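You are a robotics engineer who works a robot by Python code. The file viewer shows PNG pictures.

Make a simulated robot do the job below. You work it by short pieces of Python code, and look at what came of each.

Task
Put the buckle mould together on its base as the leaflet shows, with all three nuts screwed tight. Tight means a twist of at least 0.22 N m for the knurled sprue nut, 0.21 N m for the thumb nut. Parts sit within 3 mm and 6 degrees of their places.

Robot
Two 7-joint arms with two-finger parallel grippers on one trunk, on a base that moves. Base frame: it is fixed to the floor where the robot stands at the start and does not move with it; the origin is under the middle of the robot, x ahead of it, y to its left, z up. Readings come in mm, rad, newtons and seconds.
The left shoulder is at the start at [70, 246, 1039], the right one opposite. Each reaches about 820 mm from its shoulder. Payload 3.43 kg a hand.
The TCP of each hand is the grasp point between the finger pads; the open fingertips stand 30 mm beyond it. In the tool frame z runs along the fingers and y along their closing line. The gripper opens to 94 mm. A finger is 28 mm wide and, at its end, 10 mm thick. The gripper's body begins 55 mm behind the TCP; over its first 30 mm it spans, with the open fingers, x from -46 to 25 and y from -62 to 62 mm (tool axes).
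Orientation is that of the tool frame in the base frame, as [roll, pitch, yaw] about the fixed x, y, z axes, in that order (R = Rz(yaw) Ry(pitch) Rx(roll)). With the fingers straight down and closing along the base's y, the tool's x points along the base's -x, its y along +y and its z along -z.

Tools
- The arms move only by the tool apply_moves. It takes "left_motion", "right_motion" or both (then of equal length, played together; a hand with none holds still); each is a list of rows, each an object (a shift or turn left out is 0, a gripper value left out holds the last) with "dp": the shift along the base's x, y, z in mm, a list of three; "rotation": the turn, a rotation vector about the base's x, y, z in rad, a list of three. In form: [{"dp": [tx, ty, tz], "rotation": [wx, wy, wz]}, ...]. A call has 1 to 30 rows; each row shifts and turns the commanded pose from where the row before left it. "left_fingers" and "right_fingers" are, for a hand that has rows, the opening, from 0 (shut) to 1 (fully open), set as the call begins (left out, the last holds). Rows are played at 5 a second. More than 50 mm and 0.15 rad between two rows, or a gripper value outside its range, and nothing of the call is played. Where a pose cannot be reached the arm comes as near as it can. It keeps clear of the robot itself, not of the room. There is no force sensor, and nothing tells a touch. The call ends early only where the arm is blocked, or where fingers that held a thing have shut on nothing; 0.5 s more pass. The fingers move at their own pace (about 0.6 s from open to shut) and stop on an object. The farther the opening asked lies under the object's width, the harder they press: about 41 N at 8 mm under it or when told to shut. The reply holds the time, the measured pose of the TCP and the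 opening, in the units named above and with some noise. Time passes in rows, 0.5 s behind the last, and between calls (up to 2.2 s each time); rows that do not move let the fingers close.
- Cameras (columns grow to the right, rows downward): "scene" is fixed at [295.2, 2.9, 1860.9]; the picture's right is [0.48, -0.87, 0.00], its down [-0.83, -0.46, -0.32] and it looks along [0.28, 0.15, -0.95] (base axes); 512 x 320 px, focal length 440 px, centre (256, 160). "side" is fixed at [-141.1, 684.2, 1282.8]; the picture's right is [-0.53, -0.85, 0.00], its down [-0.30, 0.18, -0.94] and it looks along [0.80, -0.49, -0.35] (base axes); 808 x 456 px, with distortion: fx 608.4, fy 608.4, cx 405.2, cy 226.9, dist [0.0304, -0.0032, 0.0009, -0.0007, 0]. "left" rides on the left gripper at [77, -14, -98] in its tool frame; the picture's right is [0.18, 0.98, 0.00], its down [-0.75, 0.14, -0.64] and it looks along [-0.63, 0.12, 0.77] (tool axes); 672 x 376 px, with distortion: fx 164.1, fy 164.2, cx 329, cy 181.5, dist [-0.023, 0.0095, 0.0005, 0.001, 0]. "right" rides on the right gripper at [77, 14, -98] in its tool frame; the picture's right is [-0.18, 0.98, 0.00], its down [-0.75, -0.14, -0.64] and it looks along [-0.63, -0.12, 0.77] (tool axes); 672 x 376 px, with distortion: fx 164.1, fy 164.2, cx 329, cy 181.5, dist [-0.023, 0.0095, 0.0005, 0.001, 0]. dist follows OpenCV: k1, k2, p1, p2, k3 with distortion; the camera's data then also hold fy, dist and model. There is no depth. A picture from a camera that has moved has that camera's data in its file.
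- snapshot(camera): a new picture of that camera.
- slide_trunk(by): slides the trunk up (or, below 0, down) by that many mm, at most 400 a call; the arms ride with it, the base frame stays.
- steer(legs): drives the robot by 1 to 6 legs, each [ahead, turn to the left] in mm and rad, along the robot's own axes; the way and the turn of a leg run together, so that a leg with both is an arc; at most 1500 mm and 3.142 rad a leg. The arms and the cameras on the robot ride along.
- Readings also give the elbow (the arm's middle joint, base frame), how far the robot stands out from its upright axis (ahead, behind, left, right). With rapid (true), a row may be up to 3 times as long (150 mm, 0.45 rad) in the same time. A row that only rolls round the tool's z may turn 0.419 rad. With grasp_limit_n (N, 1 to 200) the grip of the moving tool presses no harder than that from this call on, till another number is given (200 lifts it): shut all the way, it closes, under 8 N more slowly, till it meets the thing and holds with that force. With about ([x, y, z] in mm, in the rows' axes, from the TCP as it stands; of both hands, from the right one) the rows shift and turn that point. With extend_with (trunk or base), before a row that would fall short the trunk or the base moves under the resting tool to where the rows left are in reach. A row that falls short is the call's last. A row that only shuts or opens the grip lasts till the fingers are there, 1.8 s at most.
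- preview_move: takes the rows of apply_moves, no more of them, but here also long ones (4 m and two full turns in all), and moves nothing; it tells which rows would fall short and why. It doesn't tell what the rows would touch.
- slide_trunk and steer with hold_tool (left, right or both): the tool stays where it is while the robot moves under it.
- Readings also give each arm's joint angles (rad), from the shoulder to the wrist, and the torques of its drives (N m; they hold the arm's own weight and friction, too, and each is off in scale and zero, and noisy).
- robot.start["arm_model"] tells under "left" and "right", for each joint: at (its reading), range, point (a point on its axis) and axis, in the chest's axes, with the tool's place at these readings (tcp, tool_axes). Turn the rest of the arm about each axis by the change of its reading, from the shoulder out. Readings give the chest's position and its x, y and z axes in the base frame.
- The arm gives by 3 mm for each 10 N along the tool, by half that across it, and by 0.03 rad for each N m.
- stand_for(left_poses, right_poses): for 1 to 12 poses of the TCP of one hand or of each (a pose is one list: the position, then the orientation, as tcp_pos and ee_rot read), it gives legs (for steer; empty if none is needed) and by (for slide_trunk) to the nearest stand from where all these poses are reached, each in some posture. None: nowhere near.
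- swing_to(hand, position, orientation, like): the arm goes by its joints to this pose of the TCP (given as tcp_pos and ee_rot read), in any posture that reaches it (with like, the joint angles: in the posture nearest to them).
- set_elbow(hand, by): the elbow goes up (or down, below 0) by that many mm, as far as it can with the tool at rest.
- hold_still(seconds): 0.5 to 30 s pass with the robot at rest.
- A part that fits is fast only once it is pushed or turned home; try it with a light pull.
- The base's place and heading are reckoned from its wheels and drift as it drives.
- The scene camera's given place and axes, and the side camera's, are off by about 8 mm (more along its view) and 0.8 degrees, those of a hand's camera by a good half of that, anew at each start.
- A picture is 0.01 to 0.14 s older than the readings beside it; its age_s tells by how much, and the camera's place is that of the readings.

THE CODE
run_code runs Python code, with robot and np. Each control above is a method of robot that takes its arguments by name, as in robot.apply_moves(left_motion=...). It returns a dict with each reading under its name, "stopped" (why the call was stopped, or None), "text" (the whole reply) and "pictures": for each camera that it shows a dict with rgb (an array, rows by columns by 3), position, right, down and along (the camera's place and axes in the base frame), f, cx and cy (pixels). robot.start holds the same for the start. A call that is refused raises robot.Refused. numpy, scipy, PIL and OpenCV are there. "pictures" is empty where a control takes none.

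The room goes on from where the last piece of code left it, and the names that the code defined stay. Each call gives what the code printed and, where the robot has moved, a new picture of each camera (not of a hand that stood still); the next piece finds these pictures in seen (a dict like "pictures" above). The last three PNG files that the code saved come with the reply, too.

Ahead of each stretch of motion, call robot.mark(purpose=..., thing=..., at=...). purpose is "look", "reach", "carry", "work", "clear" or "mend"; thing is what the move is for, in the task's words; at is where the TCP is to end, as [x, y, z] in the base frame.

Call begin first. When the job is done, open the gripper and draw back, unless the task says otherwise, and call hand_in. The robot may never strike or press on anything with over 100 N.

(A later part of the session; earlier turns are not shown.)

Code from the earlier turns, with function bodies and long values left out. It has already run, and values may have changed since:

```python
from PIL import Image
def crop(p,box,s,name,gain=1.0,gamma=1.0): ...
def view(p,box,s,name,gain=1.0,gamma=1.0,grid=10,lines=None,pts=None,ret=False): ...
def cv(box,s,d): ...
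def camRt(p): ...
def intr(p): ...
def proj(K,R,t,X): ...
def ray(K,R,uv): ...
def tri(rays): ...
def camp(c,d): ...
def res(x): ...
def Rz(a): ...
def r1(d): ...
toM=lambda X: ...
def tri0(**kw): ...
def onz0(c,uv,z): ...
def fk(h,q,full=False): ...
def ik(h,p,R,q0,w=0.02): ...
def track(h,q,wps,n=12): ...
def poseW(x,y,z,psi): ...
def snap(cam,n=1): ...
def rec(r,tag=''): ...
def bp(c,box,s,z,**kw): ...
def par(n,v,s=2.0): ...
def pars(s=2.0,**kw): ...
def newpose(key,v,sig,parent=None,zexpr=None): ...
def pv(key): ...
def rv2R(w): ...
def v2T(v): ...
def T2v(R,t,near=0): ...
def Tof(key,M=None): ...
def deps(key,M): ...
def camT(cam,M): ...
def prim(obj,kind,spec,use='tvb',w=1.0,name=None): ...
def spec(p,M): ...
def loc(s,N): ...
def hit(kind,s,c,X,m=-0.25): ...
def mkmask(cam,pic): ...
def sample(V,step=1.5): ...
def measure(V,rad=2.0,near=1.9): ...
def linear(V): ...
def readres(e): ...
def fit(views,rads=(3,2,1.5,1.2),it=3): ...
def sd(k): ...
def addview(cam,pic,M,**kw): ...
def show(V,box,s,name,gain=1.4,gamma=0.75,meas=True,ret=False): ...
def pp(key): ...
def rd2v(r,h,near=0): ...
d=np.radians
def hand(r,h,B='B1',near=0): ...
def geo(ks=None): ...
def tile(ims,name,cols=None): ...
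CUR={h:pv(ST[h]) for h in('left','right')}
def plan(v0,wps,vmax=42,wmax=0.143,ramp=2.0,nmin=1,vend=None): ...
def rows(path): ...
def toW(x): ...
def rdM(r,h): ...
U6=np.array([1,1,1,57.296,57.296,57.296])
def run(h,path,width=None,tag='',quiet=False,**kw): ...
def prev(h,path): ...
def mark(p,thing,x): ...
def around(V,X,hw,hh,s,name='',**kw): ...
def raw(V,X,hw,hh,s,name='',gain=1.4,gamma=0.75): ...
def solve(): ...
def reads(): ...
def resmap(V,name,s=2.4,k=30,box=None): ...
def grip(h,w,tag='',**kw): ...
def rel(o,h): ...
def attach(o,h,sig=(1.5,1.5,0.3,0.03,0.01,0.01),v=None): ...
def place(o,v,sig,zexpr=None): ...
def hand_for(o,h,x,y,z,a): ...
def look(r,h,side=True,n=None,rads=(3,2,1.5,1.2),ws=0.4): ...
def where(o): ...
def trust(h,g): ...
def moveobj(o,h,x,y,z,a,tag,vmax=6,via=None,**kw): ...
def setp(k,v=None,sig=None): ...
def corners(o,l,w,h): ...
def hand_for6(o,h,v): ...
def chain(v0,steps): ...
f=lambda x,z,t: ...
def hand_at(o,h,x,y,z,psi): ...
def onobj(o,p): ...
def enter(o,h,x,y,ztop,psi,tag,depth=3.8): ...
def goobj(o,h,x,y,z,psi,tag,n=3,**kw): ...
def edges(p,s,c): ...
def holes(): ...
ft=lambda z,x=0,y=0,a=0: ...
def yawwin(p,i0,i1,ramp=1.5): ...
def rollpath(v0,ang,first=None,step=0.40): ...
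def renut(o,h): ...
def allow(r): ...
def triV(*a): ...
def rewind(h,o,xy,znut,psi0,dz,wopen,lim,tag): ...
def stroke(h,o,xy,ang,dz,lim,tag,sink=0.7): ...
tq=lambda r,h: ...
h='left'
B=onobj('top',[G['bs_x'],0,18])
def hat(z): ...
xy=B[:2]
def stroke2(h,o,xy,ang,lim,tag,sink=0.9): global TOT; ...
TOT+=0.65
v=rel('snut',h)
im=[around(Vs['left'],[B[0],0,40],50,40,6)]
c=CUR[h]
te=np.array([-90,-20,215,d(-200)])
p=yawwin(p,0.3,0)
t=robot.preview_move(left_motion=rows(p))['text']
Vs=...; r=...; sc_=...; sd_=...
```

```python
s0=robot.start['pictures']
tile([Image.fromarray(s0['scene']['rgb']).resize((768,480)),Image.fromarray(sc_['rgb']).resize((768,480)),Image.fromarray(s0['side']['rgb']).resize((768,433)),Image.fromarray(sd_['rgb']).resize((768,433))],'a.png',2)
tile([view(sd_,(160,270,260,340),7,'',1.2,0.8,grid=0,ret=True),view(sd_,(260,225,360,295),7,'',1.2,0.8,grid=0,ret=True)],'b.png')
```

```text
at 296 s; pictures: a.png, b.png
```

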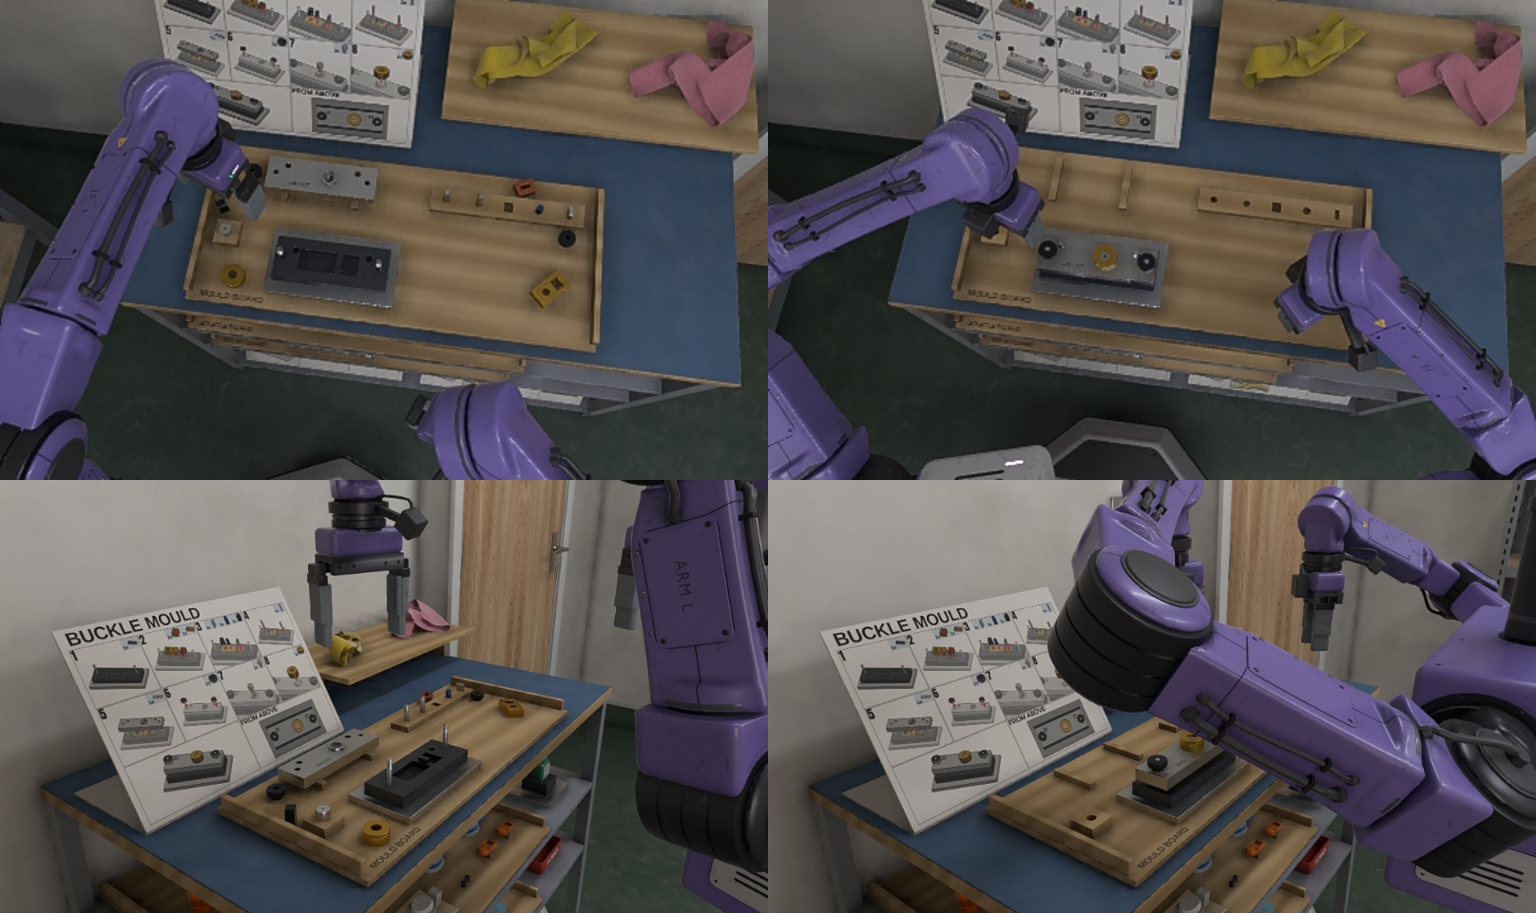

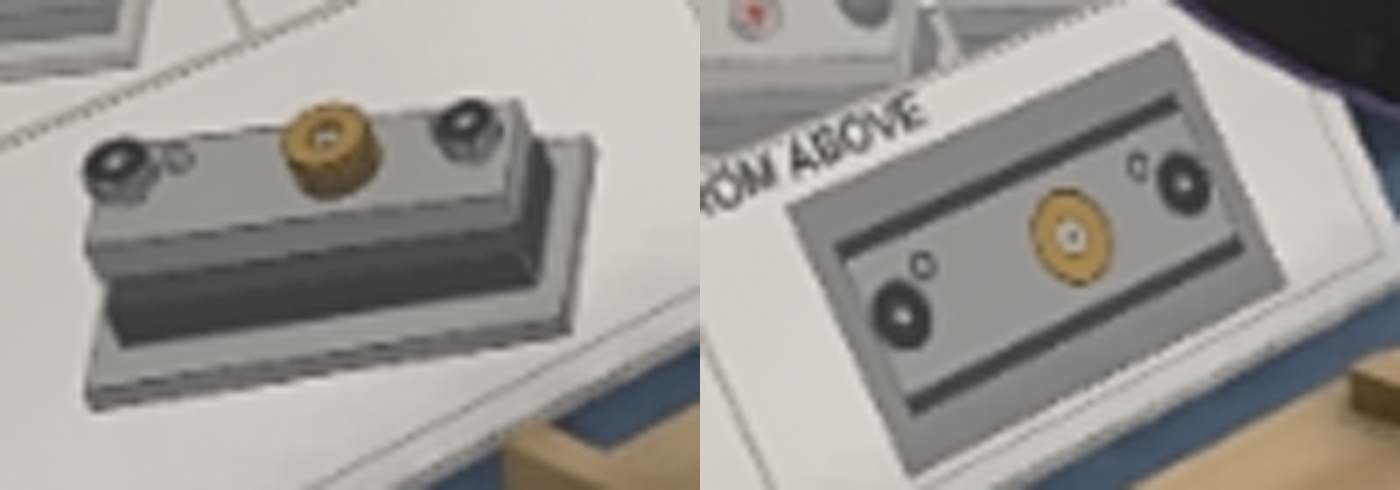

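Request:
hand_in()

```text
Handed in.
```

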